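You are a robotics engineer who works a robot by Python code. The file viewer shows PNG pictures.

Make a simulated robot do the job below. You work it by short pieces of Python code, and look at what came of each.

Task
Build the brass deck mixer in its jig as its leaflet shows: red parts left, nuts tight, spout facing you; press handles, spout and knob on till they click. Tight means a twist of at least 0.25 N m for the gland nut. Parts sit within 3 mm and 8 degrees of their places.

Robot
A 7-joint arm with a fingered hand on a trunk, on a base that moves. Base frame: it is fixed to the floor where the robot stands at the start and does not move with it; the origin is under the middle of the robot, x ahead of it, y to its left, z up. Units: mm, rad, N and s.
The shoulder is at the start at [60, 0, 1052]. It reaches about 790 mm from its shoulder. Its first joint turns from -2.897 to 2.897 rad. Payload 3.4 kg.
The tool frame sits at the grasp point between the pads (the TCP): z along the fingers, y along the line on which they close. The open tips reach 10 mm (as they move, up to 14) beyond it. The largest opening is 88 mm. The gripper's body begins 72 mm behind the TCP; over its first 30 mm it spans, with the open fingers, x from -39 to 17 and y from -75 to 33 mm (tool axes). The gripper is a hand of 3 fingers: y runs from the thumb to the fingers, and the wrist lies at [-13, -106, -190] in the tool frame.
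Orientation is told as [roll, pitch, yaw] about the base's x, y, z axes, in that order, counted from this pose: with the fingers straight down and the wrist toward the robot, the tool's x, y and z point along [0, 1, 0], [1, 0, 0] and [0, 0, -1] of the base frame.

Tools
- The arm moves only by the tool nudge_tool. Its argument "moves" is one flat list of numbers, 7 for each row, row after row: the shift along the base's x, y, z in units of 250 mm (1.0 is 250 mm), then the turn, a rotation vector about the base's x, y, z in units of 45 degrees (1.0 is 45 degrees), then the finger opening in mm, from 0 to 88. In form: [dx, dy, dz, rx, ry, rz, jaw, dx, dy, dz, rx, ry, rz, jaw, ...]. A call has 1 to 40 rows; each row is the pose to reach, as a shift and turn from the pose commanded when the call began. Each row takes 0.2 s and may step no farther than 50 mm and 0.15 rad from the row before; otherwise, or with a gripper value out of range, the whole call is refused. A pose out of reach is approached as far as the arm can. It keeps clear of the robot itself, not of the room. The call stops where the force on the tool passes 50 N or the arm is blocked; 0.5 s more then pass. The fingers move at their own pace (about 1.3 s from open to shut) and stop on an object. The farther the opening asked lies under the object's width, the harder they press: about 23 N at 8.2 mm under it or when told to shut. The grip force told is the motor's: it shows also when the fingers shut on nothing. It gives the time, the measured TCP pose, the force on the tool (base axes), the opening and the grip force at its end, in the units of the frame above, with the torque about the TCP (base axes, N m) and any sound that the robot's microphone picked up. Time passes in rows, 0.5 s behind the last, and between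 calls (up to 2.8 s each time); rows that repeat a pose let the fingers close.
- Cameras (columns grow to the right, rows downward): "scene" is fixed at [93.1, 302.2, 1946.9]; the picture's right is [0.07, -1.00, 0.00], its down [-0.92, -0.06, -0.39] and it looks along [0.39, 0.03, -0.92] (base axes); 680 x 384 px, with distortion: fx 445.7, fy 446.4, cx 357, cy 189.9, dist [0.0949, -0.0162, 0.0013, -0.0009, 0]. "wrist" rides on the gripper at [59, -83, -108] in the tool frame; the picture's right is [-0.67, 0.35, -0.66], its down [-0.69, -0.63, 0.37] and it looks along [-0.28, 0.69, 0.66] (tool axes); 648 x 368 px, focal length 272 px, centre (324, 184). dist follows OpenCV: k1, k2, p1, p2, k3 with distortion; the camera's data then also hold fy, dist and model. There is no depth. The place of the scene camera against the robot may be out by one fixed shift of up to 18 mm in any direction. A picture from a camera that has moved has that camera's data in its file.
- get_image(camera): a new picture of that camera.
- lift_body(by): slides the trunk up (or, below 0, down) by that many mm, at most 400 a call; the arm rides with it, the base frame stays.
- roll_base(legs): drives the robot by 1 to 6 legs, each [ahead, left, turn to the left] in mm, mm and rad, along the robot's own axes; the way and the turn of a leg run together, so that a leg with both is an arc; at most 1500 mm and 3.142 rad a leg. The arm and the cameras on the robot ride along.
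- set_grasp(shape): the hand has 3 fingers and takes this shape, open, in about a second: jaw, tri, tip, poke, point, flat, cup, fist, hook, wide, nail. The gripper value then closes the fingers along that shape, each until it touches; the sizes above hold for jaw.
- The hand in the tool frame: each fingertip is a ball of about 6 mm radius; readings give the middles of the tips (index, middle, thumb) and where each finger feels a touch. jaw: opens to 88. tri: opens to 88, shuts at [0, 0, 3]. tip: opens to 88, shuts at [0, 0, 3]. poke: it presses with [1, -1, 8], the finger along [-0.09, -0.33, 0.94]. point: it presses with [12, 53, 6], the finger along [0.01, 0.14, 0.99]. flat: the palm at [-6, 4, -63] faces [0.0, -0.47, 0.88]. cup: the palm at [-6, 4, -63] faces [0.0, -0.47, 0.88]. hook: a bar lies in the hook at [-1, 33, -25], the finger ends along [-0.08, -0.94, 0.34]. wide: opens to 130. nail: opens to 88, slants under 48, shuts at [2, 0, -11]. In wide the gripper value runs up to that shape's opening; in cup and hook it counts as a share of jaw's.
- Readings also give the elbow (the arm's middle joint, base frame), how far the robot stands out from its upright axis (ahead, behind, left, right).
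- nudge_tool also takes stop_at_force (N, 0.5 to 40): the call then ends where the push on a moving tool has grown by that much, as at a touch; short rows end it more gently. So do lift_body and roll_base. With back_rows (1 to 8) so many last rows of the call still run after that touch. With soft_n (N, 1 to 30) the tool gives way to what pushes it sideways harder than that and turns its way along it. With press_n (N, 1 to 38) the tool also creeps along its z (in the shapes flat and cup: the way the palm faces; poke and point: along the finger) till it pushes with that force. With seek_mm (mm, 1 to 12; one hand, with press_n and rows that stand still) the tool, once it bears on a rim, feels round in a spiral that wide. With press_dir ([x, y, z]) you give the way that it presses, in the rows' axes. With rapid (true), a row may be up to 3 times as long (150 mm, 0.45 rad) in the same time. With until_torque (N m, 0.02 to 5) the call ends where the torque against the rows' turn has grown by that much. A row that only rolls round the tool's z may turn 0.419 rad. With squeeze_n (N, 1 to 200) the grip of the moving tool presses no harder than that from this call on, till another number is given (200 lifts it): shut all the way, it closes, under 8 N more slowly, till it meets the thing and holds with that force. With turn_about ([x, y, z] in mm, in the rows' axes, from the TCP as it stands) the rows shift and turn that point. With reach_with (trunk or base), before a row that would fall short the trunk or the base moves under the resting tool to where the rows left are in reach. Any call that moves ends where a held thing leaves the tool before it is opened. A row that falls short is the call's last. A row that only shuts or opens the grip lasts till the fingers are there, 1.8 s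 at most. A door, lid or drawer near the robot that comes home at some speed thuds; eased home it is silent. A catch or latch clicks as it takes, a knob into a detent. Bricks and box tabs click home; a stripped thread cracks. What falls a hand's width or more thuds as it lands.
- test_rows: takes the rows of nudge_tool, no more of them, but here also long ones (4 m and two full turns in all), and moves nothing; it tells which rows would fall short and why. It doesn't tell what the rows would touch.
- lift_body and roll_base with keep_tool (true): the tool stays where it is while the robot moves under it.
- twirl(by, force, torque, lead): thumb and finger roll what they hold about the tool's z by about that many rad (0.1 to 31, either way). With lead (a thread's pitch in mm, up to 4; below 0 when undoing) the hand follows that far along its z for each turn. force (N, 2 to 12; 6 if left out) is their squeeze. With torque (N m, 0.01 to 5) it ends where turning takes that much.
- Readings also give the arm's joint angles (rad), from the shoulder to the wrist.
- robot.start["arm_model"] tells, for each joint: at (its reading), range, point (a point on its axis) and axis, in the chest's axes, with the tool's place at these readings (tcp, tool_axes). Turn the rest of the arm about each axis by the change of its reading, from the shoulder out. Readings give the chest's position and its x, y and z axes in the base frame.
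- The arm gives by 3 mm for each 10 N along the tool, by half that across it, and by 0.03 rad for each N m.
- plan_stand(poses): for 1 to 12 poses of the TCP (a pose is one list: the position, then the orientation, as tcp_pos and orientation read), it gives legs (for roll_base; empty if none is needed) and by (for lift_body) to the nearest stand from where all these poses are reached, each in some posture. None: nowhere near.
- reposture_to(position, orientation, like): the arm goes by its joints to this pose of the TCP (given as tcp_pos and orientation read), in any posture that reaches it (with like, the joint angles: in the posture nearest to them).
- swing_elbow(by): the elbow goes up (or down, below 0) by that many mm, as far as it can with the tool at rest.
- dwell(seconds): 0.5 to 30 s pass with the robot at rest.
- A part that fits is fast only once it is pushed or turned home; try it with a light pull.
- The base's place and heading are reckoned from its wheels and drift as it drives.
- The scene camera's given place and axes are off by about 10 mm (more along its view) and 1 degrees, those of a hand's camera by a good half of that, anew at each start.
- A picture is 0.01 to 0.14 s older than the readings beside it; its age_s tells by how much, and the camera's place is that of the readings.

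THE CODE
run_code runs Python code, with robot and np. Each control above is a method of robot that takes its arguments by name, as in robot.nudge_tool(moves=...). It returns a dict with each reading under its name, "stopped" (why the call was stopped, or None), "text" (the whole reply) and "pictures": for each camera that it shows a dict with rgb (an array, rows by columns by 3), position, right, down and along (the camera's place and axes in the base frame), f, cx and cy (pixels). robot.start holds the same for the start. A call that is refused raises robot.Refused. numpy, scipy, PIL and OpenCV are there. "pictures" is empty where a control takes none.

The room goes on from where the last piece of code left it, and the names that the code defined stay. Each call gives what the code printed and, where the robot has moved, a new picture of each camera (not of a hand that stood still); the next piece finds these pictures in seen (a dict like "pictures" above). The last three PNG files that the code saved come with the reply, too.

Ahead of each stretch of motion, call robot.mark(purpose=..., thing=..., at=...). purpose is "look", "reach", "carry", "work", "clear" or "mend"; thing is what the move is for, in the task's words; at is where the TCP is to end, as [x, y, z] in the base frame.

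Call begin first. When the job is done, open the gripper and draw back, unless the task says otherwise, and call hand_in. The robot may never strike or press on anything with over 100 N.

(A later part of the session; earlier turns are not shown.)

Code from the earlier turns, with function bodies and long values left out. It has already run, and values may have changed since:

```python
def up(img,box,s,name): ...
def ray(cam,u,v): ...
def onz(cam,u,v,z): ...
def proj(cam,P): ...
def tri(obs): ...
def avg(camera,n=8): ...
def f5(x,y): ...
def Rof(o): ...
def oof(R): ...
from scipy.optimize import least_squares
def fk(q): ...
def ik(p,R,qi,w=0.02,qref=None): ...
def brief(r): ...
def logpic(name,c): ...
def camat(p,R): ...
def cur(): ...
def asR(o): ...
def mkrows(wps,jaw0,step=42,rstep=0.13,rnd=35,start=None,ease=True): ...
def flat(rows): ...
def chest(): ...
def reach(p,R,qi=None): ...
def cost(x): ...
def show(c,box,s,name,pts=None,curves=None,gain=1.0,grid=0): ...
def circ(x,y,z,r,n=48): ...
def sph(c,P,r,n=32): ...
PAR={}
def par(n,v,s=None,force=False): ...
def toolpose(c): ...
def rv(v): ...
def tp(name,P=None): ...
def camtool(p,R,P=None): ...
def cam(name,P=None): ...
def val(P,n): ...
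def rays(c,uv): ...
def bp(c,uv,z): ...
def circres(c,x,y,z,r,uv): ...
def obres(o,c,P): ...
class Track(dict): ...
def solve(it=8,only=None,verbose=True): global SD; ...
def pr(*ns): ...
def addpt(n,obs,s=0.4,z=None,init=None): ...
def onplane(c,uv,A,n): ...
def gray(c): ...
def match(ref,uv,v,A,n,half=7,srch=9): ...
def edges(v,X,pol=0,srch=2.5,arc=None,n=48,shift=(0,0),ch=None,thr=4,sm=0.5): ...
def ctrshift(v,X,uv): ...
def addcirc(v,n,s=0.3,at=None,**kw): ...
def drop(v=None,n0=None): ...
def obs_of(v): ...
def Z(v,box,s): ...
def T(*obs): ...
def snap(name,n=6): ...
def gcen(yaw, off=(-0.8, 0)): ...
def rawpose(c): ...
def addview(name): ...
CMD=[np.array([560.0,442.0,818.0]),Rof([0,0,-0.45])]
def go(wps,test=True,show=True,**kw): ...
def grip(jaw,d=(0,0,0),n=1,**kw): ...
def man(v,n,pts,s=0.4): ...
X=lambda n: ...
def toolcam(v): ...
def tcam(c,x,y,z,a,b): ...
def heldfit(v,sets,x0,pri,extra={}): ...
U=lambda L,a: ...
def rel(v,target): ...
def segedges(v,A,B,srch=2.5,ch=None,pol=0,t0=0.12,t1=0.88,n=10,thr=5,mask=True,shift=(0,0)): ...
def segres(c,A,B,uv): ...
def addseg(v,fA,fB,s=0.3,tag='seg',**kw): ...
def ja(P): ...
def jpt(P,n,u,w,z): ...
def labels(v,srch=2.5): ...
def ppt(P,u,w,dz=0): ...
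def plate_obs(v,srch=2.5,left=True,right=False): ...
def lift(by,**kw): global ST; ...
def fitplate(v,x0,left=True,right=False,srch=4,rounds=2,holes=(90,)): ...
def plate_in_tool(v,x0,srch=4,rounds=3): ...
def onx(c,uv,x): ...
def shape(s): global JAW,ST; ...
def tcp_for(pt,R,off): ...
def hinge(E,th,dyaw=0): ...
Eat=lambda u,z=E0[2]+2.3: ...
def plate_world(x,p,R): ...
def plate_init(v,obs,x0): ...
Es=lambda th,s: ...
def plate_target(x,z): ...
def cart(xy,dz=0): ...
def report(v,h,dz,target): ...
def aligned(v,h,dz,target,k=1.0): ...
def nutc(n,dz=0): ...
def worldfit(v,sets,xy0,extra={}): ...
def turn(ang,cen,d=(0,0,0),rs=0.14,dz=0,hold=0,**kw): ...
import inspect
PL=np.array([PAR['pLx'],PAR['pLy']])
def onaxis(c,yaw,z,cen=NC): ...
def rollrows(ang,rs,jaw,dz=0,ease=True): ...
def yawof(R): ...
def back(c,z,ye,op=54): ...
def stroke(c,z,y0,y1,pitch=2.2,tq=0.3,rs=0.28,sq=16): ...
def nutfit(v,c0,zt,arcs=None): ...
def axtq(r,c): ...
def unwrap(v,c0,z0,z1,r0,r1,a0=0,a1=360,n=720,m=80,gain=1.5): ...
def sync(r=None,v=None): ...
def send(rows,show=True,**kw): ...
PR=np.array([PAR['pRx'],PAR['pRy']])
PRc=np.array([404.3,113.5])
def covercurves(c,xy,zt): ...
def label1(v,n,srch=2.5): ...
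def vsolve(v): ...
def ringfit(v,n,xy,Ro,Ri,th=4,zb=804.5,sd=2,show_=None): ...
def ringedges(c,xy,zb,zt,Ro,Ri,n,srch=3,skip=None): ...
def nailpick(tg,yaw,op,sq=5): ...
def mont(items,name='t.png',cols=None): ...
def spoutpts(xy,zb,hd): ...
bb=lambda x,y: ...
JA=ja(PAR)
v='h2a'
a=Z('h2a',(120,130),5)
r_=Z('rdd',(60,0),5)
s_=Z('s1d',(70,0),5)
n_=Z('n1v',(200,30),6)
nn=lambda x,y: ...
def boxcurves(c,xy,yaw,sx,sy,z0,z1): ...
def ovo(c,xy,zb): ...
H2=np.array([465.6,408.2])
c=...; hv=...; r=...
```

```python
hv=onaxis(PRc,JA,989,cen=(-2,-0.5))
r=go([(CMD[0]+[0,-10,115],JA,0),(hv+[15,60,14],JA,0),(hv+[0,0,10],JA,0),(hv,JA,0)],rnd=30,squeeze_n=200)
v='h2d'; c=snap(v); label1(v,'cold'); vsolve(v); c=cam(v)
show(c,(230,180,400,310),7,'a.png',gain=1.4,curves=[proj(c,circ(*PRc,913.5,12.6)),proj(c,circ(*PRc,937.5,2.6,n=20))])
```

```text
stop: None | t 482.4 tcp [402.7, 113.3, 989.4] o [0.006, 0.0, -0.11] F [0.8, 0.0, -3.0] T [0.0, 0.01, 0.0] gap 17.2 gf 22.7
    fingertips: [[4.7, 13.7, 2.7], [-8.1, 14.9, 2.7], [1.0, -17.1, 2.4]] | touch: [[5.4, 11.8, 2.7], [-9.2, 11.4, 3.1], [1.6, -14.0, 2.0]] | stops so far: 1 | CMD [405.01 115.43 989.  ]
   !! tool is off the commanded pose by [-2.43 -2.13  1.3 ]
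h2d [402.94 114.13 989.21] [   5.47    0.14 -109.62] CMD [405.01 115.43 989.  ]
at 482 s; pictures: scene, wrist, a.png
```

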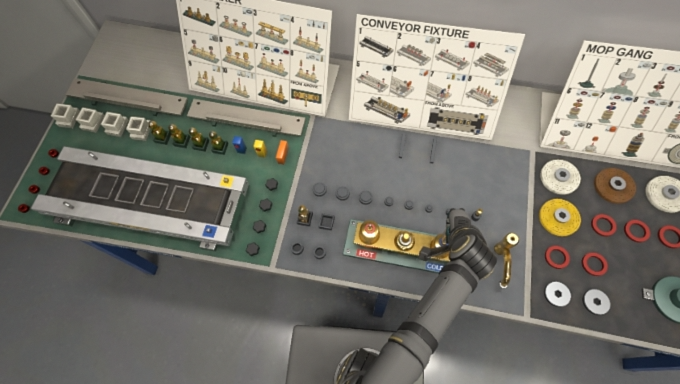

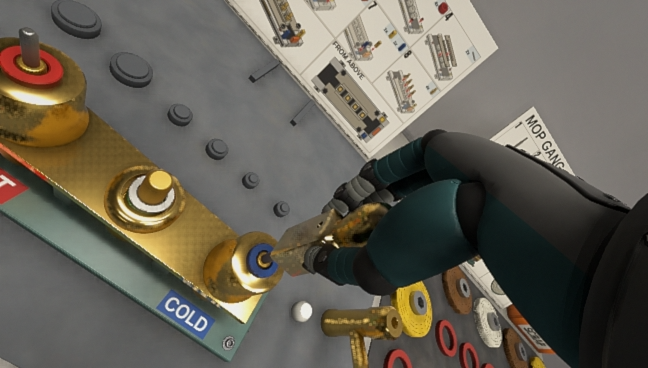

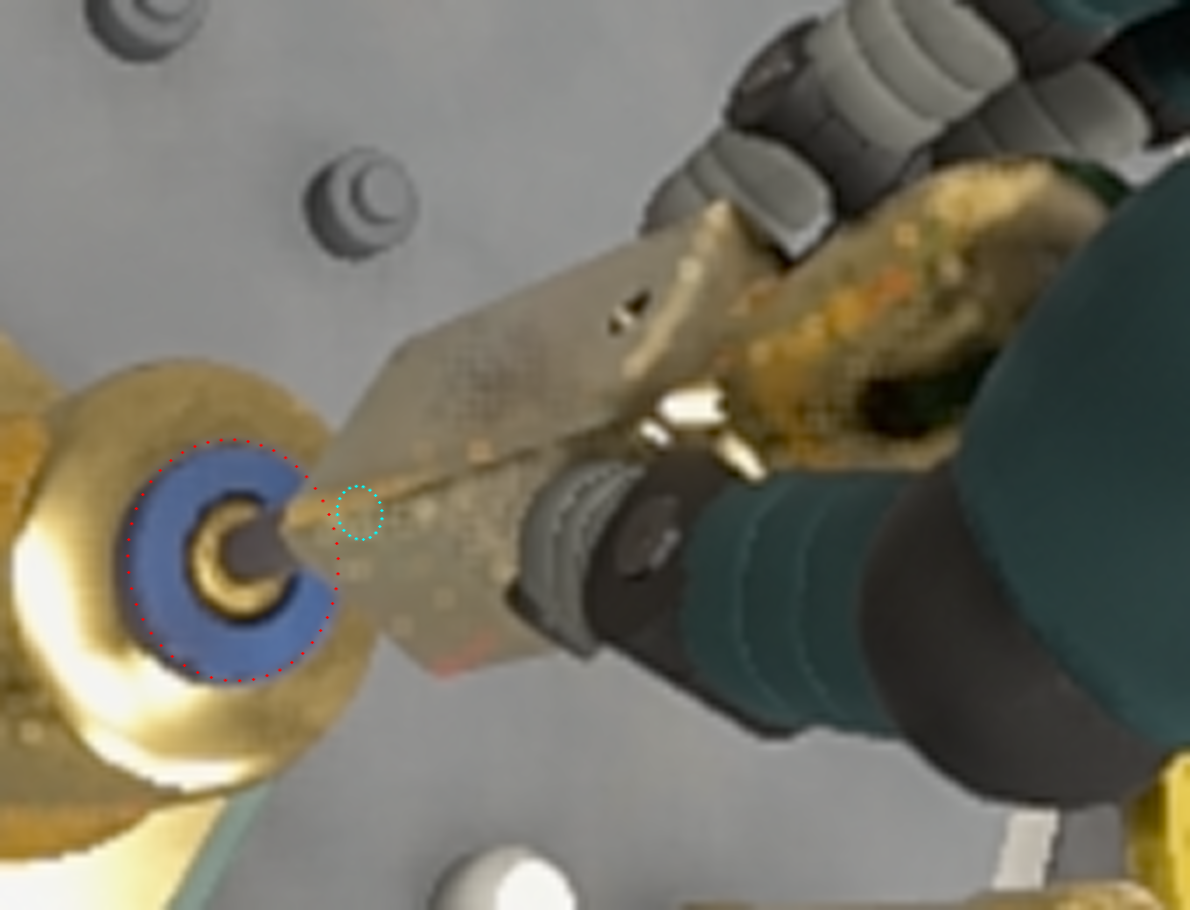

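```python
def lineres(c,A,B,uv):
    p=proj(c,[A,B]); t=p[1]-p[0]; n=np.array([t[1],-t[0]])/np.linalg.norm(t); return (np.array(uv)-p[0])@n
def boxfit(v,L,screw,ymid,z0=41.3,x0=-2.0,sx0=(10.3,0.5),sy0=(12.3,0.4)):
    c=toolcam(v)
    def geo(x):
        M=rv([x[3],x[4],0])@rv([0,0,x[5]]); P=lambda i,j,h,k=0:x[:3]+M@[i*(x[6]-k),j*(x[7]-k),-h]
        return {'bx':(P(1,1,0.3),P(1,-1,0.3)),'by':(P(1,-1,0.3),P(-1,-1,0.3)),'v1':(P(1,1,0,.35),P(1,1,49,.35)),'v2':(P(-1,-1,0,.35),P(-1,-1,49,.35)),'v0':(P(1,-1,0,.35),P(1,-1,49,.35))},P(1,0,44.3),M
    def f(x):
        G,S,M=geo(x); res=[lineres(c,*G[k],uv)/(0.35 if k!='v0' else 1.0) for k,uv in L.items()]
        if screw is not None: res.append((proj(c,S)[0]-screw)/0.6)
        g=x[:3]+M@[0,0,-(x[2]-2.5)]
        return np.concatenate(res+[[(g[1]-ymid)/0.4,(g[0]-x0)/2,(x[2]-z0)/0.7,x[3]/0.05,x[4]/0.05,x[5]/0.03,(x[6]-sx0[0])/sx0[1],(x[7]-sy0[0])/sy0[1]]])
    s=least_squares(f,[x0,ymid,z0,0,0,0,sx0[0],sy0[0]]); sd=np.sqrt(np.diag(np.linalg.inv(s.jac.T@s.jac)))
    print('bottom',s.x[:3],'tilt,yaw',s.x[3:6]*1000,'half',s.x[6:],'sd',sd[:3],sd[3:6]*1000,'chi',round(2*s.cost,1))
    G,S,M=geo(s.x); t=np.linspace(0,1,25)[:,None]
    return s.x,[proj(c,np.vstack([A*(1-t)+B*t for A,B in G.values()])),proj(c,S)]
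a=Z(v,(230,180),7)
L={'bx':U([(390,357),(345,422),(295,497)],a),'by':U([(292,552),(335,590),(385,635),(425,671)],a),'v1':U([(425,332),(530,285),(640,236),(700,210)],a),'v2':U([(455,675),(500,665),(550,653)],a),'v0':U([(300,520),(450,475),(560,440)],a)}
hb,cu=boxfit(v,L,np.array(a(632,310)[1:]),-0.9)
show(cam(v),(230,180,400,310),7,'a.png',gain=1.4,curves=cu)
report(v,hb,0,PRc); report(v,hb,-23,PRc)
```

```text
bottom [-1.5   0.41 41.52] tilt,yaw [-34.79 -15.44  26.57] half [10.76 12.11] sd [0.25 0.38 0.48] [ 9.21  5.73 10.13] chi 5.0
end at [403.2  112.81 947.69] axis [  33.  -14. -999.] shift [1.1  0.69]
end at [402.43 113.13 970.67] axis [  33.  -14. -999.] shift [1.87 0.37]
at 482 s; pictures: a.png
```

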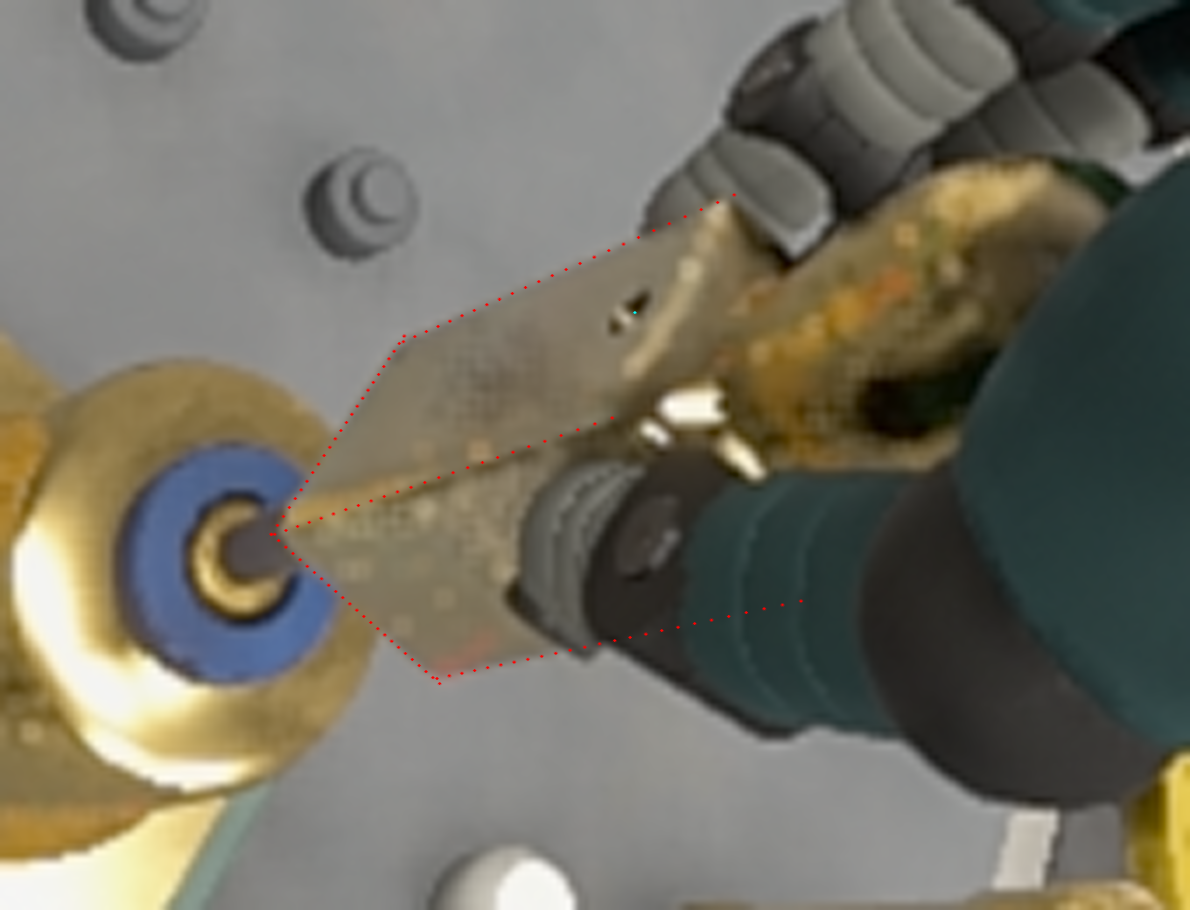

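```python
tc,Rc,zb=aligned(v,hb,0,PRc,k=0.8); Rc=rv([0,0,0.015])@Rc; print(tc,zb); ZB0=zb-tc[2]
r=go([(tc-[0,0,5],Rc,0),(tc-[0,0,zb-912],Rc,0)],step=3,rstep=0.03,stop_at_force=3.5,rnd=1); print('bottom z',CMD[0][2]+ZB0)
c=snap('h2e'); show(c,(230,180,400,310),7,'a.png',gain=1.4)
```

```text
[407.22 115.66 989.  ] 947.6892726226514
stop: stopped in row 14: the force on the tool changed by as much as was asked; the commanded pose now lies on the row's line, as far along as the tool got | t 485.8 tcp [406.1, 114.2, 956.1] o [0.008, 0.027, -0.096] F [-0.8, 2.5, -3.3] T [0.03, 0.02, 0.01] gap 17.1 gf 23.6
    fingertips: [[4.7, 13.7, 2.7], [-8.1, 14.9, 2.7], [-0.6, -16.7, 1.7]] | touch: [[4.7, 10.8, 2.4], [-8.9, 11.4, 3.7], [-0.3, -14.4, 2.2]] | heard: snap | stops so far: 1 | CMD [407.22 115.66 956.12]
bottom z 914.8090263386282
at 486 s; pictures: scene, wrist, a.png
```

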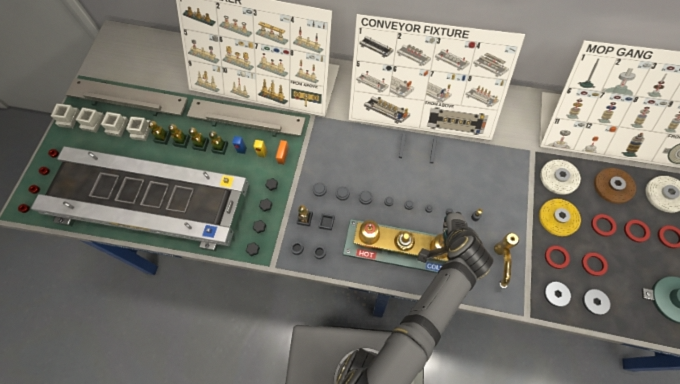

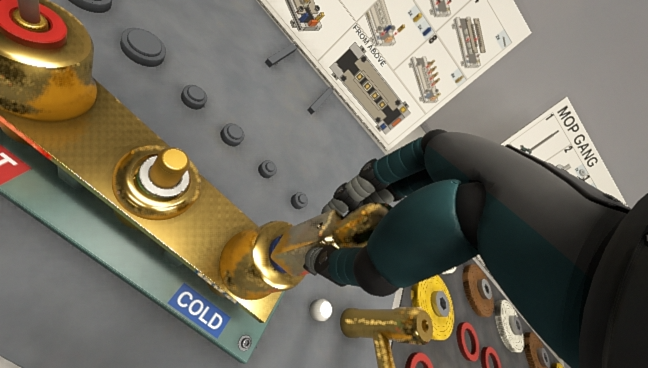

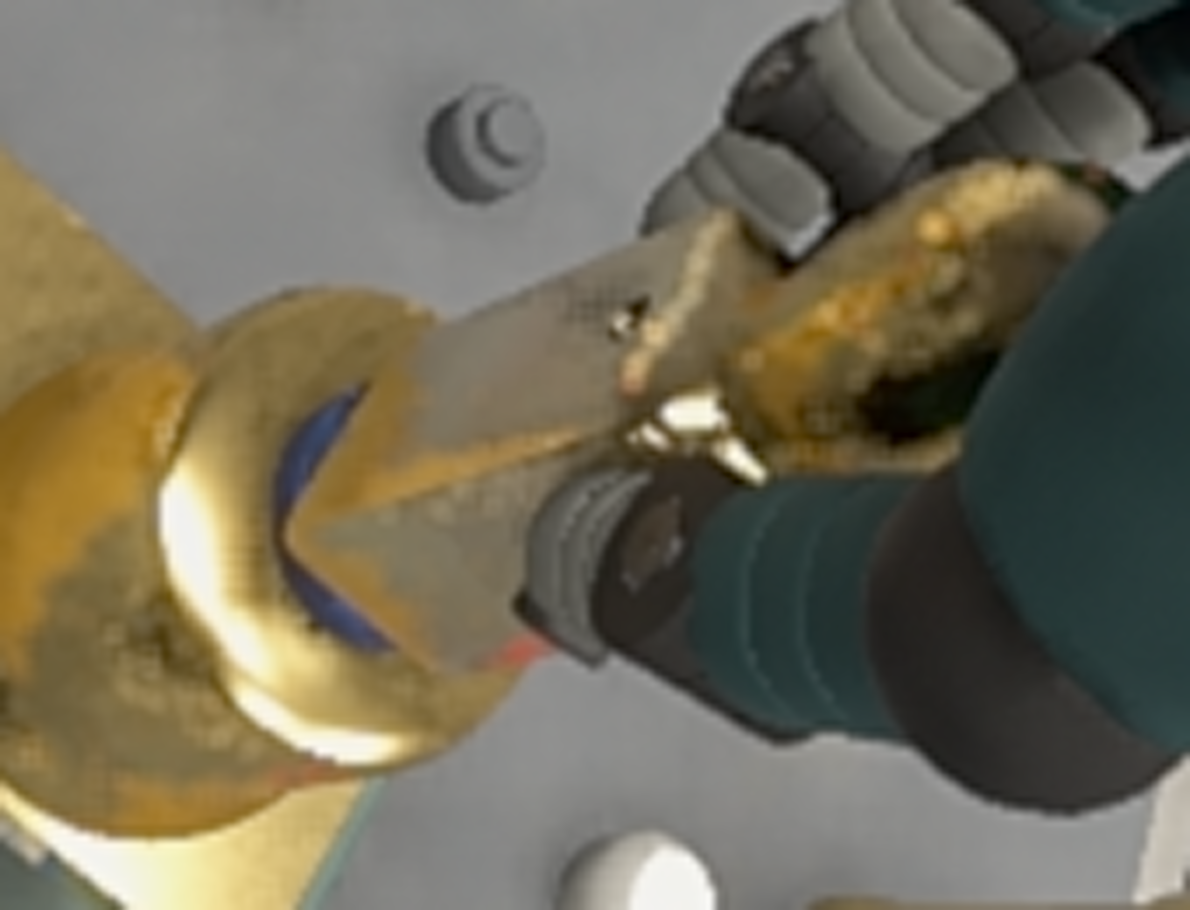

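```python
robot.mark(purpose='work',thing='right handle',at=list(CMD[0]))
z0=CMD[0][2]
r=go([(CMD[0]-[0,0,4],CMD[1],0)],step=1,ease=False,stop_at_force=12)
r=go([(np.r_[CMD[0][:2],z0+2.2],CMD[1],0)],step=1.3,ease=False,hold=2)
c=snap('h2f'); show(c,(230,180,400,310),7,'a.png',gain=1.4)
```

```text
stop: None | t 487.1 tcp [405.5, 115.1, 955.8] o [0.007, 0.024, -0.094] F [-1.9, 3.1, 3.7] T [0.01, -0.05, -0.02] gap 17.1 gf 22.7
    fingertips: [[4.7, 13.7, 2.7], [-8.1, 14.9, 2.7], [-0.6, -16.7, 1.7]] | touch: [[4.6, 11.8, 2.8], [-9.0, 10.8, 2.7], [-0.3, -14.2, 2.3]] | stops so far: 1 | CMD [407.22 115.66 952.12]
stop: None | t 488.5 tcp [404.8, 114.0, 956.3] o [0.009, 0.029, -0.093] F [-1.4, 2.3, -7.3] T [-0.01, -0.08, 0.06] gap 16.3 gf 22.5
    mean force: [-1.56, 2.51, -6.64] | fingertips: [[3.7, 13.6, 4.1], [-10.0, 15.3, 2.8], [-0.6, -16.7, 1.7]] | touch: [[4.2, 11.8, 3.7], [-9.7, 11.0, 3.2], [0.6, -13.7, 1.7]] | stops so far: 1 | CMD [407.22 115.66 958.32]
at 489 s; pictures: scene, wrist, a.png
```

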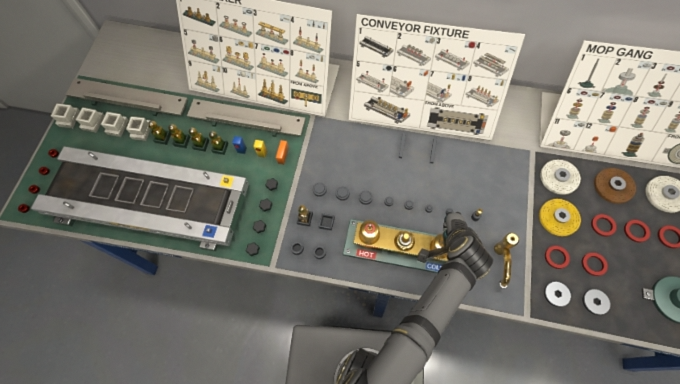

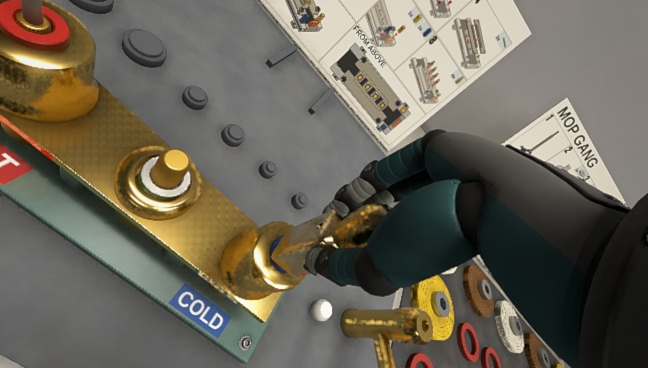

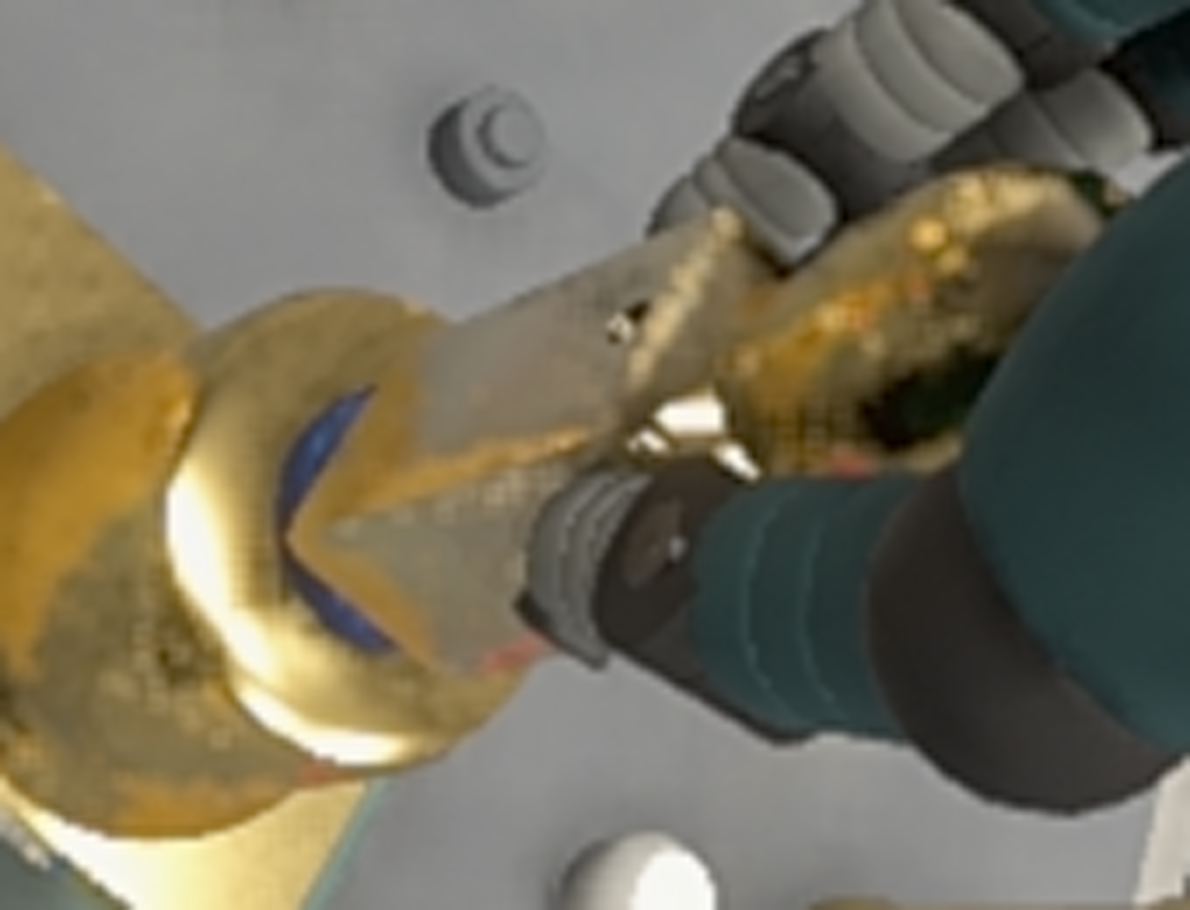

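```python
robot.mark(purpose='clear',thing='right handle',at=[PR[0],PR[1],1018])
r=grip(44,d=(0,0,-1.5),n=2,squeeze_n=18)
c=snap('h2g')
CMD[0][:2]+=[-1.9,-1.3]
H1=np.array([471.8,467.4])
robot.mark(purpose='reach',thing='left handle',at=[H1[0],H1[1],845])
hv=onaxis(H1,JA,894,cen=(-1.7,-0.3))
r=go([(np.r_[CMD[0][:2],1035],JA,46),(np.r_[455,380,1000],JA,46),(hv+[0,0,45],JA,46),(hv,JA,46)],rnd=25)
v='h1a'; c=snap(v); p,R=tp(v); print(p,R.T@(np.r_[H1,850]-p))
mont([('h2g',(230,180,400,310),5,dict(curves=[boxcurves(cam('h2g'),PRc,JA,12.1,10.7,914.8,964)])),(v,(215,210,345,310),7,dict(gain=1.5,curves=[boxcurves(c,H1,JA,12.1,10.7,812,853)]))],'a.png')
```

```text
stop: None | t 489.6 tcp [406.4, 114.8, 957.2] o [0.006, 0.027, -0.095] F [0.1, -0.2, 0.0] T [0.02, -0.01, -0.01] gap 34.7 gf 0.1
    fingertips: [[4.4, 24.9, 4.0], [-10.8, 25.1, 3.6], [-0.1, -26.2, 2.9]] | stops so far: 1 | CMD [407.22 115.66 956.82]
stop: None | t 493.0 tcp [471.8, 470.1, 895.0] o [0.001, 0.0, -0.11] F [0.2, 0.0, 0.5] T [-0.01, 0.03, 0.01] gap 45.4 gf 0.0
    fingertips: [[4.9, 29.9, 4.3], [-10.0, 28.7, 3.4], [0.5, -29.5, 3.5]] | stops so far: 1 | CMD [472.28 469.06 894.  ]
[471.53 469.78 895.35] [-2.33  0.52 45.35]
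at 493 s; pictures: scene, wrist, a.png
```

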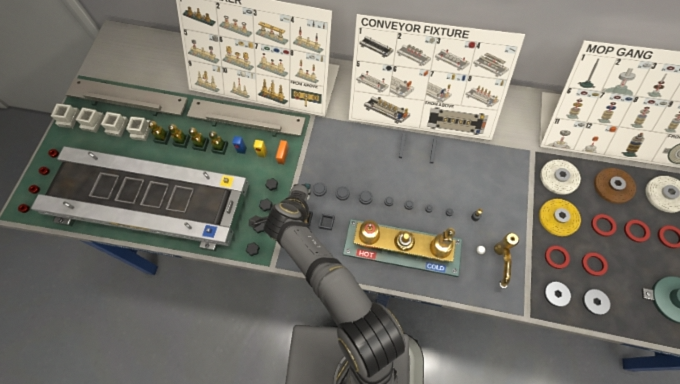

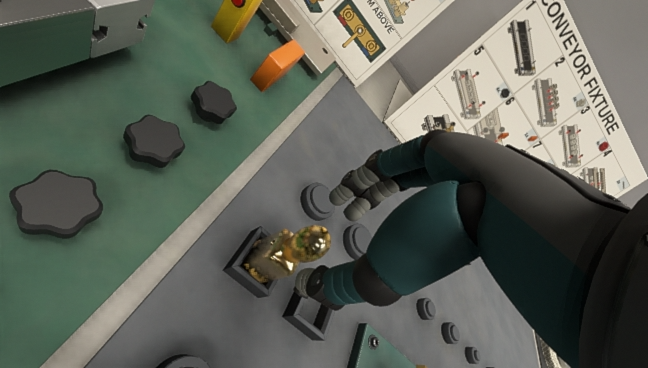

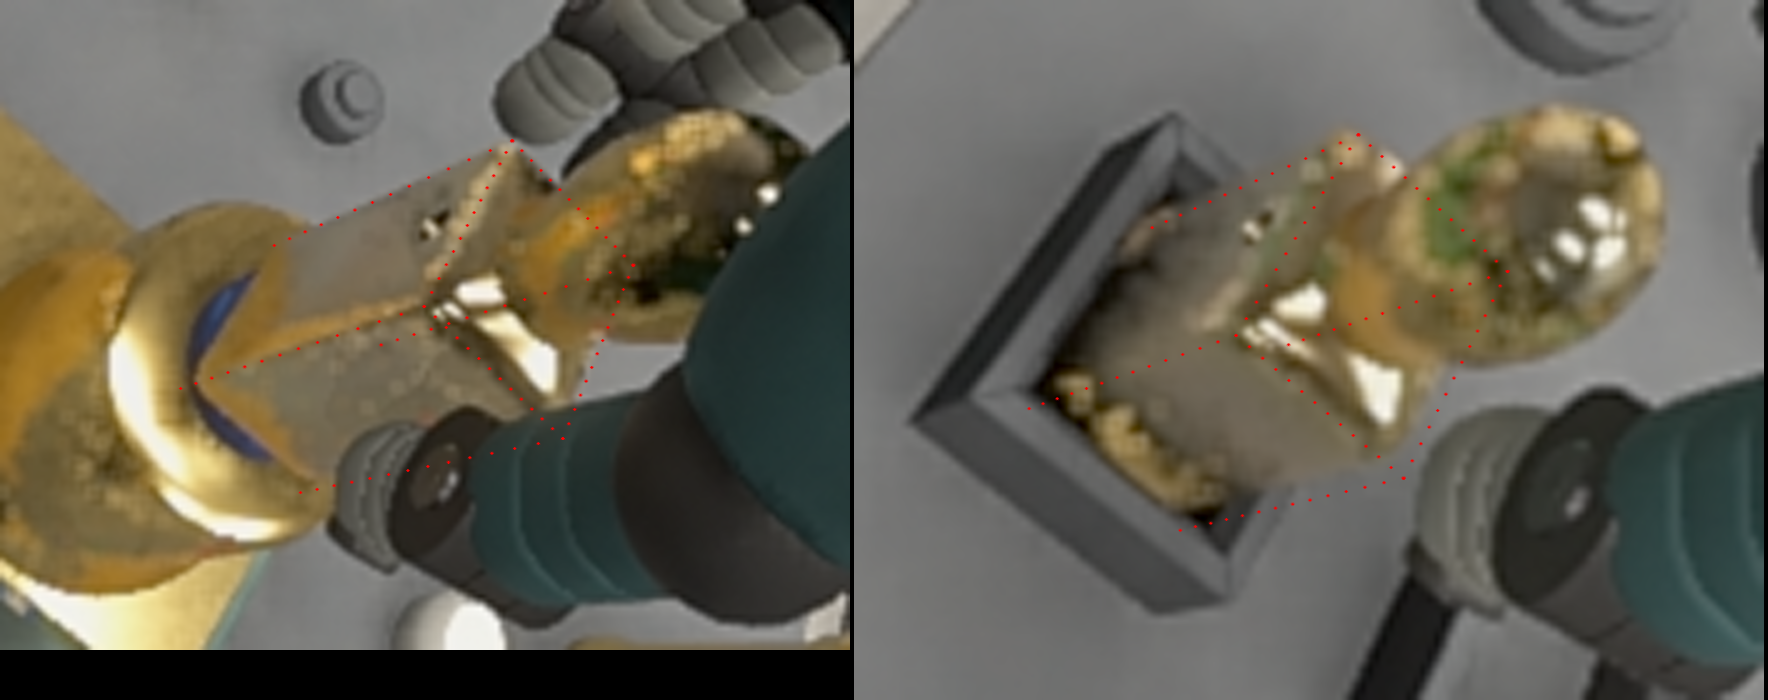

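```python
sync(v='h1a'); CMD[1]=asR(JA)
r=go([(np.r_[CMD[0][:2]+[0.6,0.4],845.3],JA,36)],step=20); assert not r['stopped']
r=grip(0,squeeze_n=200); assert not r['stopped'] and 12<r['finger_gap']<25
robot.mark(purpose='carry',thing='left handle',at=[PL[0],PL[1],956])
hv=onaxis(PL,JA,989,cen=(-1.5,0))
r=go([(CMD[0]+[0,0,28],JA,0)],step=12,ease=False)
r=go([(CMD[0]+[0,-10,105],JA,0),(hv+[8,35,14],JA,0),(hv+[0,0,8],JA,0),(hv,JA,0)],rnd=30)
v='h1d'; c=snap(v); label1(v,'hot'); vsolve(v); c=cam(v)
show(c,(230,180,400,310),7,'a.png',gain=1.4,curves=[proj(c,circ(*PL,913.5,12.6)),proj(c,circ(*PL,914,5.6,n=20))])
```

```text
stop: None | t 494.4 tcp [473.3, 467.9, 843.9] o [0.002, 0.001, -0.11] F [-0.3, 0.4, -0.9] T [0.03, 0.0, -0.04] gap 36.1 gf 0.1
    fingertips: [[5.7, 22.9, 2.6], [-8.6, 24.2, 3.9], [0.0, -25.2, 2.1]] | stops so far: 1 | CMD [472.26 470.34 845.3 ]
stop: None | t 495.9 tcp [473.6, 467.8, 843.9] o [0.002, 0.0, -0.11] F [0.2, -0.3, -0.3] T [-0.01, -0.01, -0.02] gap 17.7 gf 22.7
    mean force: [0.55, 0.14, 0.31] | fingertips: [[4.5, 15.4, 3.1], [-8.4, 16.1, 3.5], [-0.2, -15.9, 2.0]] | touch: [[4.1, 12.2, 3.7], [-8.9, 12.2, 3.8], [-0.3, -13.0, 0.8]] | stops so far: 1 | CMD [472.26 470.34 845.3 ]
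stop: None | t 496.9 tcp [474.4, 468.4, 873.4] o [0.0, 0.002, -0.112] F [-0.4, -0.2, -2.5] T [0.01, -0.01, 0.0] gap 17.5 gf 23.0
    fingertips: [[3.6, 15.3, 3.3], [-9.3, 15.1, 2.6], [-0.2, -15.9, 2.0]] | touch: [[3.1, 12.1, 2.8], [-9.2, 12.2, 3.0], [0.1, -13.3, 1.9]] | stops so far: 1 | CMD [472.26 470.34 873.3 ]
stop: None | t 499.2 tcp [424.6, 293.7, 989.5] o [-0.001, 0.002, -0.112] F [-0.1, 0.9, -2.9] T [0.0, 0.06, 0.04] gap 17.5 gf 23.5
    fingertips: [[7.1, 13.4, 3.5], [-8.7, 15.8, 4.3], [-1.5, -16.1, 2.2]] | touch: [[7.0, 11.1, 3.3], [-8.3, 13.8, 4.3], [-1.8, -12.2, 1.7]] | stops so far: 1 | CMD [424.01 293.63 989.  ]
h1d [424.61 292.81 989.25] [  -0.66    1.25 -110.92] CMD [424.01 293.63 989.  ]
at 499 s; pictures: scene, wrist, a.png
```

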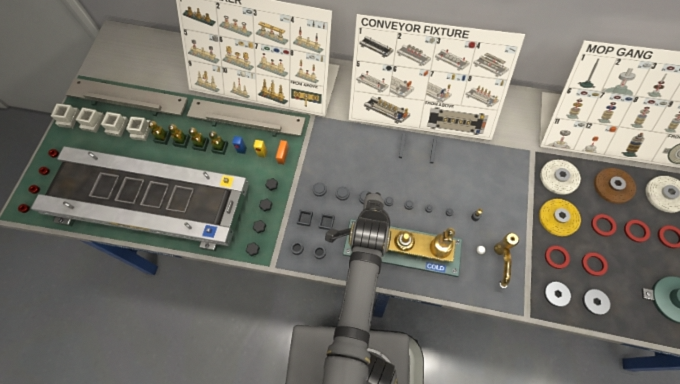

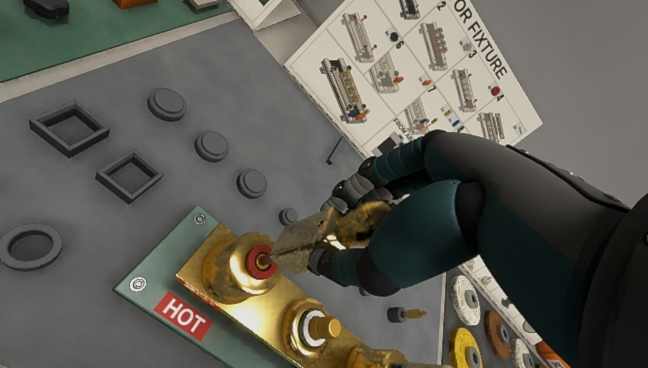

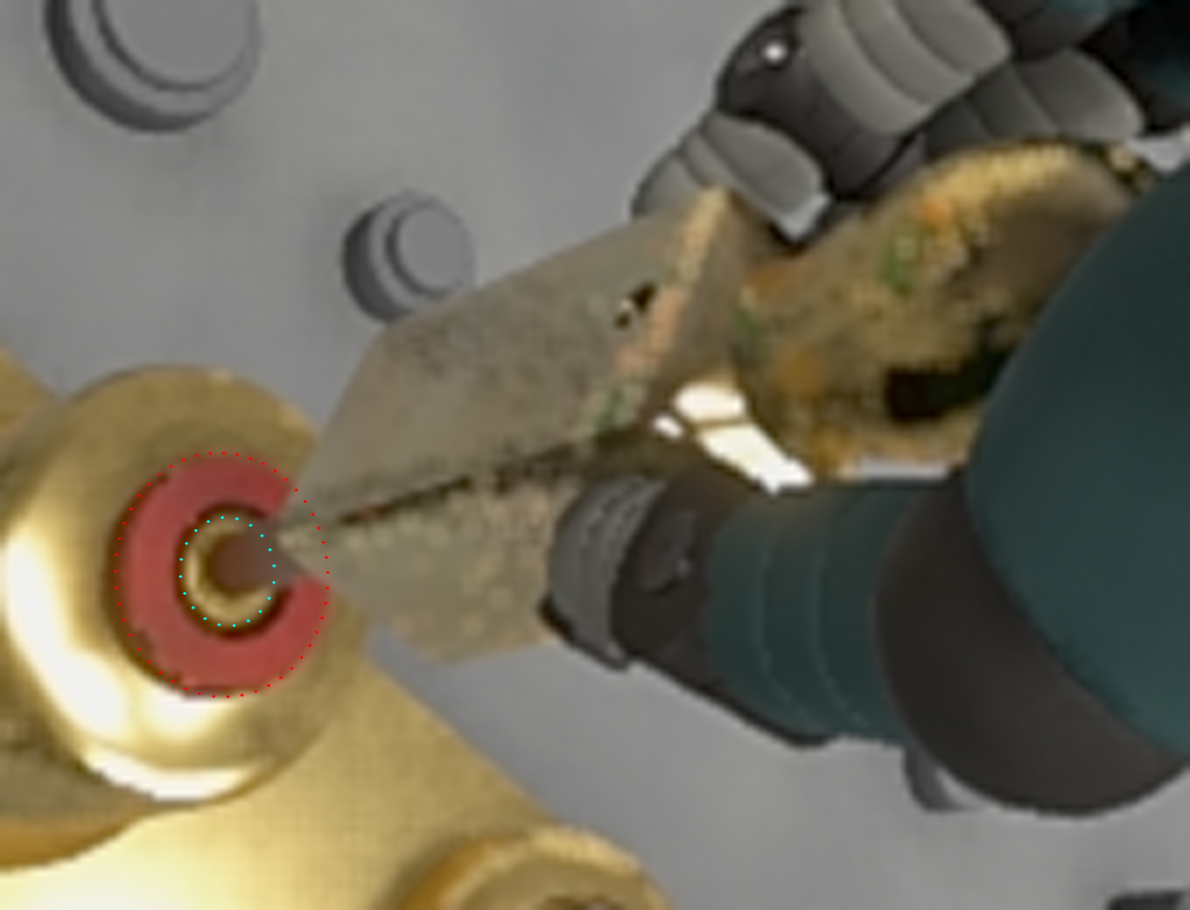

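```python
src=inspect.getsource(boxfit).replace('x[5]/0.03','x[5]/0.2'); exec(src)
a=Z(v,(230,180),7)
L={'bx':U([(372,345),(335,412),(290,497)],a),'by':U([(285,553),(330,588),(385,628),(425,656)],a),'v1':U([(400,320),(520,270),(635,218),(695,193)],a),'v2':U([(460,660),(505,650),(548,640)],a),'v0':U([(300,530),(450,488),(560,452)],a)}
hb2,cu=boxfit(v,L,np.array(a(638,303)[1:]),-0.1,z0=40.8,x0=-0.5,sx0=(10.75,0.15),sy0=(12.1,0.15))
show(cam(v),(230,180,400,310),7,'a.png',gain=1.4,curves=cu)
report(v,hb2,0,PL); report(v,hb2,-23,PL)
```

```text
bottom [ 0.27  0.18 40.8 ] tilt,yaw [ -7.66  12.09 -77.22] half [10.66 12.17] sd [0.23 0.31 0.46] [ 8.25  5.73 10.46] chi 4.9
end at [424.77 293.04 948.45] axis [    8.    11. -1000.] shift [-0.92 -0.9 ]
end at [424.59 292.79 971.45] axis [    8.    11. -1000.] shift [-0.75 -0.65]
at 499 s; pictures: a.png
```

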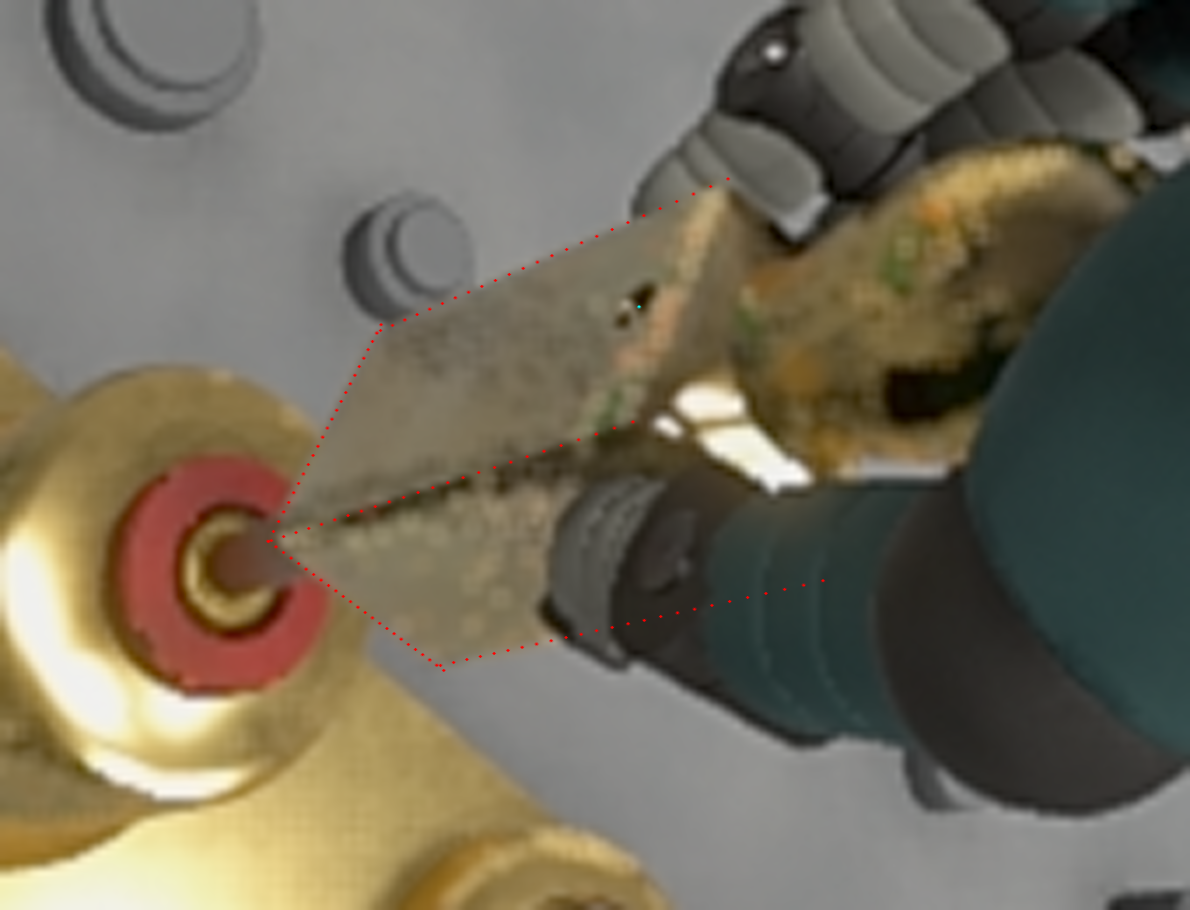

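```python
tc,Rc,zb=aligned(v,hb2,0,PL,k=0.8); Rc=rv([0,0,-0.085])@Rc; print(tc,zb); ZB0=zb-tc[2]
r=go([(tc-[0,0,5],Rc,0),(tc-[0,0,zb-924],Rc,0)],step=3.5,rstep=0.05,stop_at_force=3.5,rnd=1,squeeze_n=18); print('bottom z',CMD[0][2]+ZB0)
v='h1e'; c=snap(v); label1(v,'hot'); vsolve(v); c=cam(v); zb1=CMD[0][2]+ZB0
def boxbot(c,xy,yaw,sx,sy,z0):
    M=rv([0,0,yaw])[:2,:2]; C=[np.r_[np.array(xy)+M@[i*sx,j*sy],z0] for i,j in((1,1),(1,-1),(-1,-1),(-1,1))]; t=np.linspace(0,1,14)[:,None]
    return proj(c,np.vstack([C[k]*(1-t)+C[(k+1)%4]*t for k in range(4)]))
show(c,(230,180,400,310),7,'a.png',gain=1.4,curves=[boxcurves(c,PL,JA,12.1,10.7,zb1,zb1+49),boxbot(c,PL,JA,12.1,10.7,zb1)])
```

```text
[423.33 293.08 989.  ] 948.4536603790622
stop: None | t 501.3 tcp [425.1, 293.2, 963.8] o [-0.008, 0.005, -0.197] F [0.5, -0.4, -2.0] T [-0.02, -0.03, -0.02] gap 18.4 gf 17.9
    fingertips: [[5.0, 15.9, 3.6], [-9.1, 15.7, 2.2], [0.0, -16.4, 2.3]] | touch: [[5.4, 11.5, 2.9], [-8.7, 12.4, 3.1], [0.0, -12.6, 2.2]] | stops so far: 1 | CMD [423.33 293.08 964.55]
bottom z 924.0
h1e [424.33 291.28 964.08] [  -9.85    5.69 -195.49] CMD [423.33 293.08 964.55]
at 501 s; pictures: scene, wrist, a.png
```

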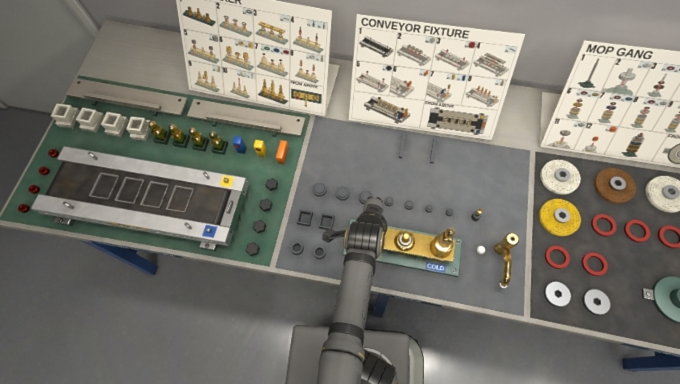

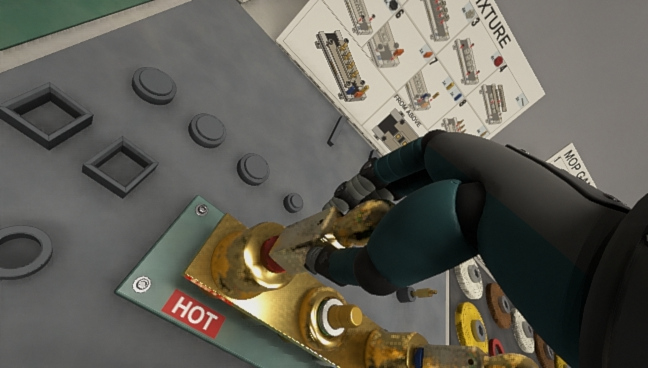

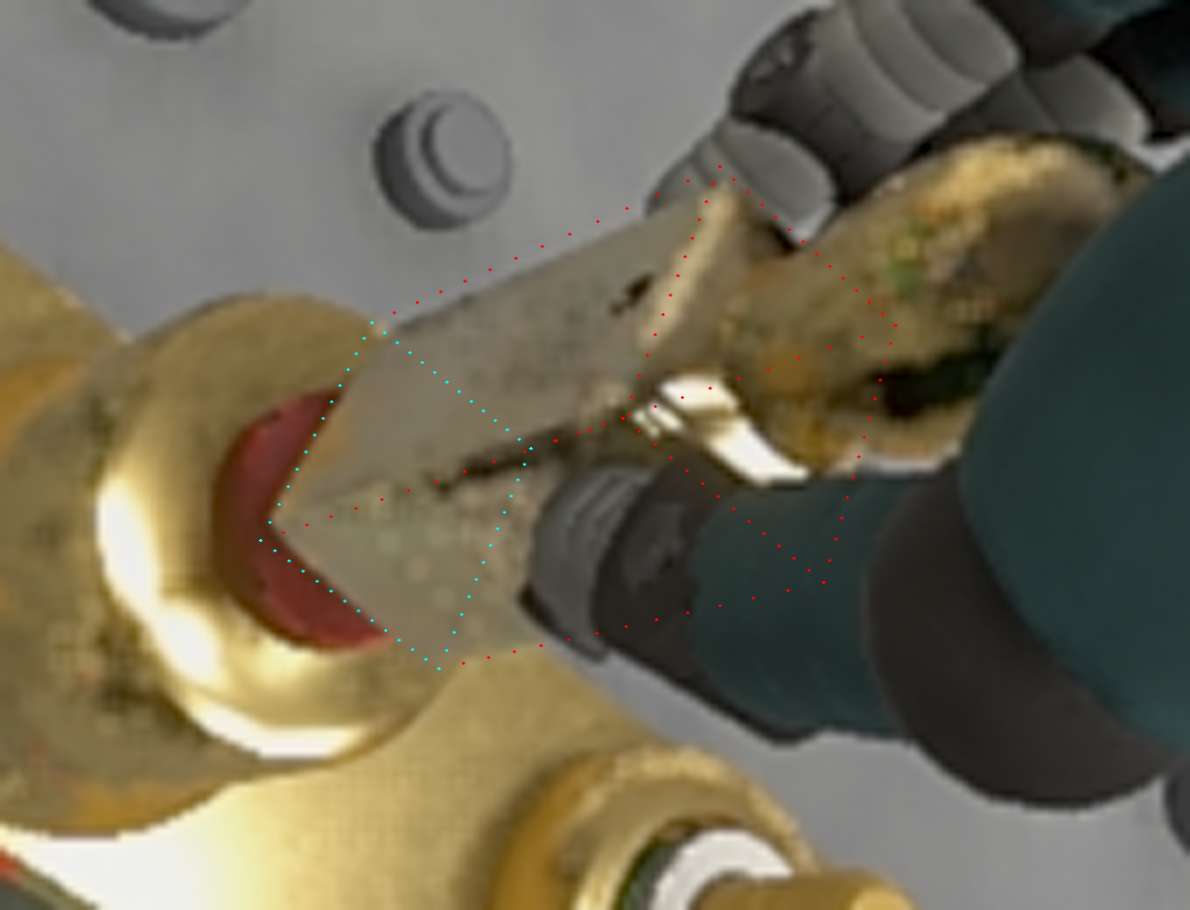

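```python
a=Z(v,(230,180),7)
L={'bx':U([(342,398),(312,455),(280,510)],a),'by':U([(283,540),(330,583),(385,628)],a),'v1':U([(400,328),(520,275),(640,220),(700,192)],a),'v2':U([(460,660),(500,651),(535,644)],a),'v0':U([(300,520),(450,482),(560,448)],a)}
hb3,cu=boxfit(v,L,np.array(a(635,295)[1:]),-0.3,z0=40.8,x0=-0.5,sx0=(10.75,0.15),sy0=(12.1,0.15))
p,R=tp(v); yw=yawof(R)-hb3[5]; print('handle heading',yw,'jig',JA); report(v,hb3,0,PL)
if abs(yw-JA)<0.15:
    Rc=rv([0,0,JA-yw])@CMD[1]
    robot.mark(purpose='work',thing='left handle',at=[PL[0],PL[1],955])
    r=go([(CMD[0]-[0,0,3],Rc,0),(CMD[0]-[0,0,14],Rc,0)],step=2,rstep=0.04,stop_at_force=8,rnd=1); print('bottom z',CMD[0][2]+ZB0)
    c=snap('h1f'); show(c,(230,180,400,310),7,'a.png',gain=1.4,curves=[boxcurves(c,PL,JA,12.1,10.7,914.8,964),boxbot(c,PL,JA,12.1,10.7,914.8)])
```

```text
bottom [ 0.05  0.27 40.84] tilt,yaw [-12.72   4.52 -30.1 ] half [10.71 12.03] sd [0.23 0.32 0.46] [ 8.79  6.06 12.23] chi 15.7
handle heading -0.16539328767133155 jig -0.10906454186333522
end at [424.3  290.92 923.24] axis [    6.    -7. -1000.] shift [-0.46  1.22]
stop: stopped in row 8: the force on the tool changed by as much as was asked; the commanded pose now lies on the row's line, as far along as the tool got | t 503.7 tcp [424.8, 291.8, 955.0] o [-0.01, 0.004, -0.136] F [-1.0, 1.8, -0.6] T [-0.01, -0.02, 0.03] gap 18.7 gf 17.8
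    fingertips: [[5.0, 15.9, 3.6], [-9.4, 14.2, 3.0], [0.6, -17.6, 2.6]] | touch: [[5.4, 11.8, 3.1], [-9.4, 11.8, 2.8], [1.1, -12.7, 2.2]] | heard: snap | stops so far: 1 | CMD [423.33 293.08 955.01]
bottom z 914.4599999999999
at 504 s; pictures: scene, wrist, a.png
```

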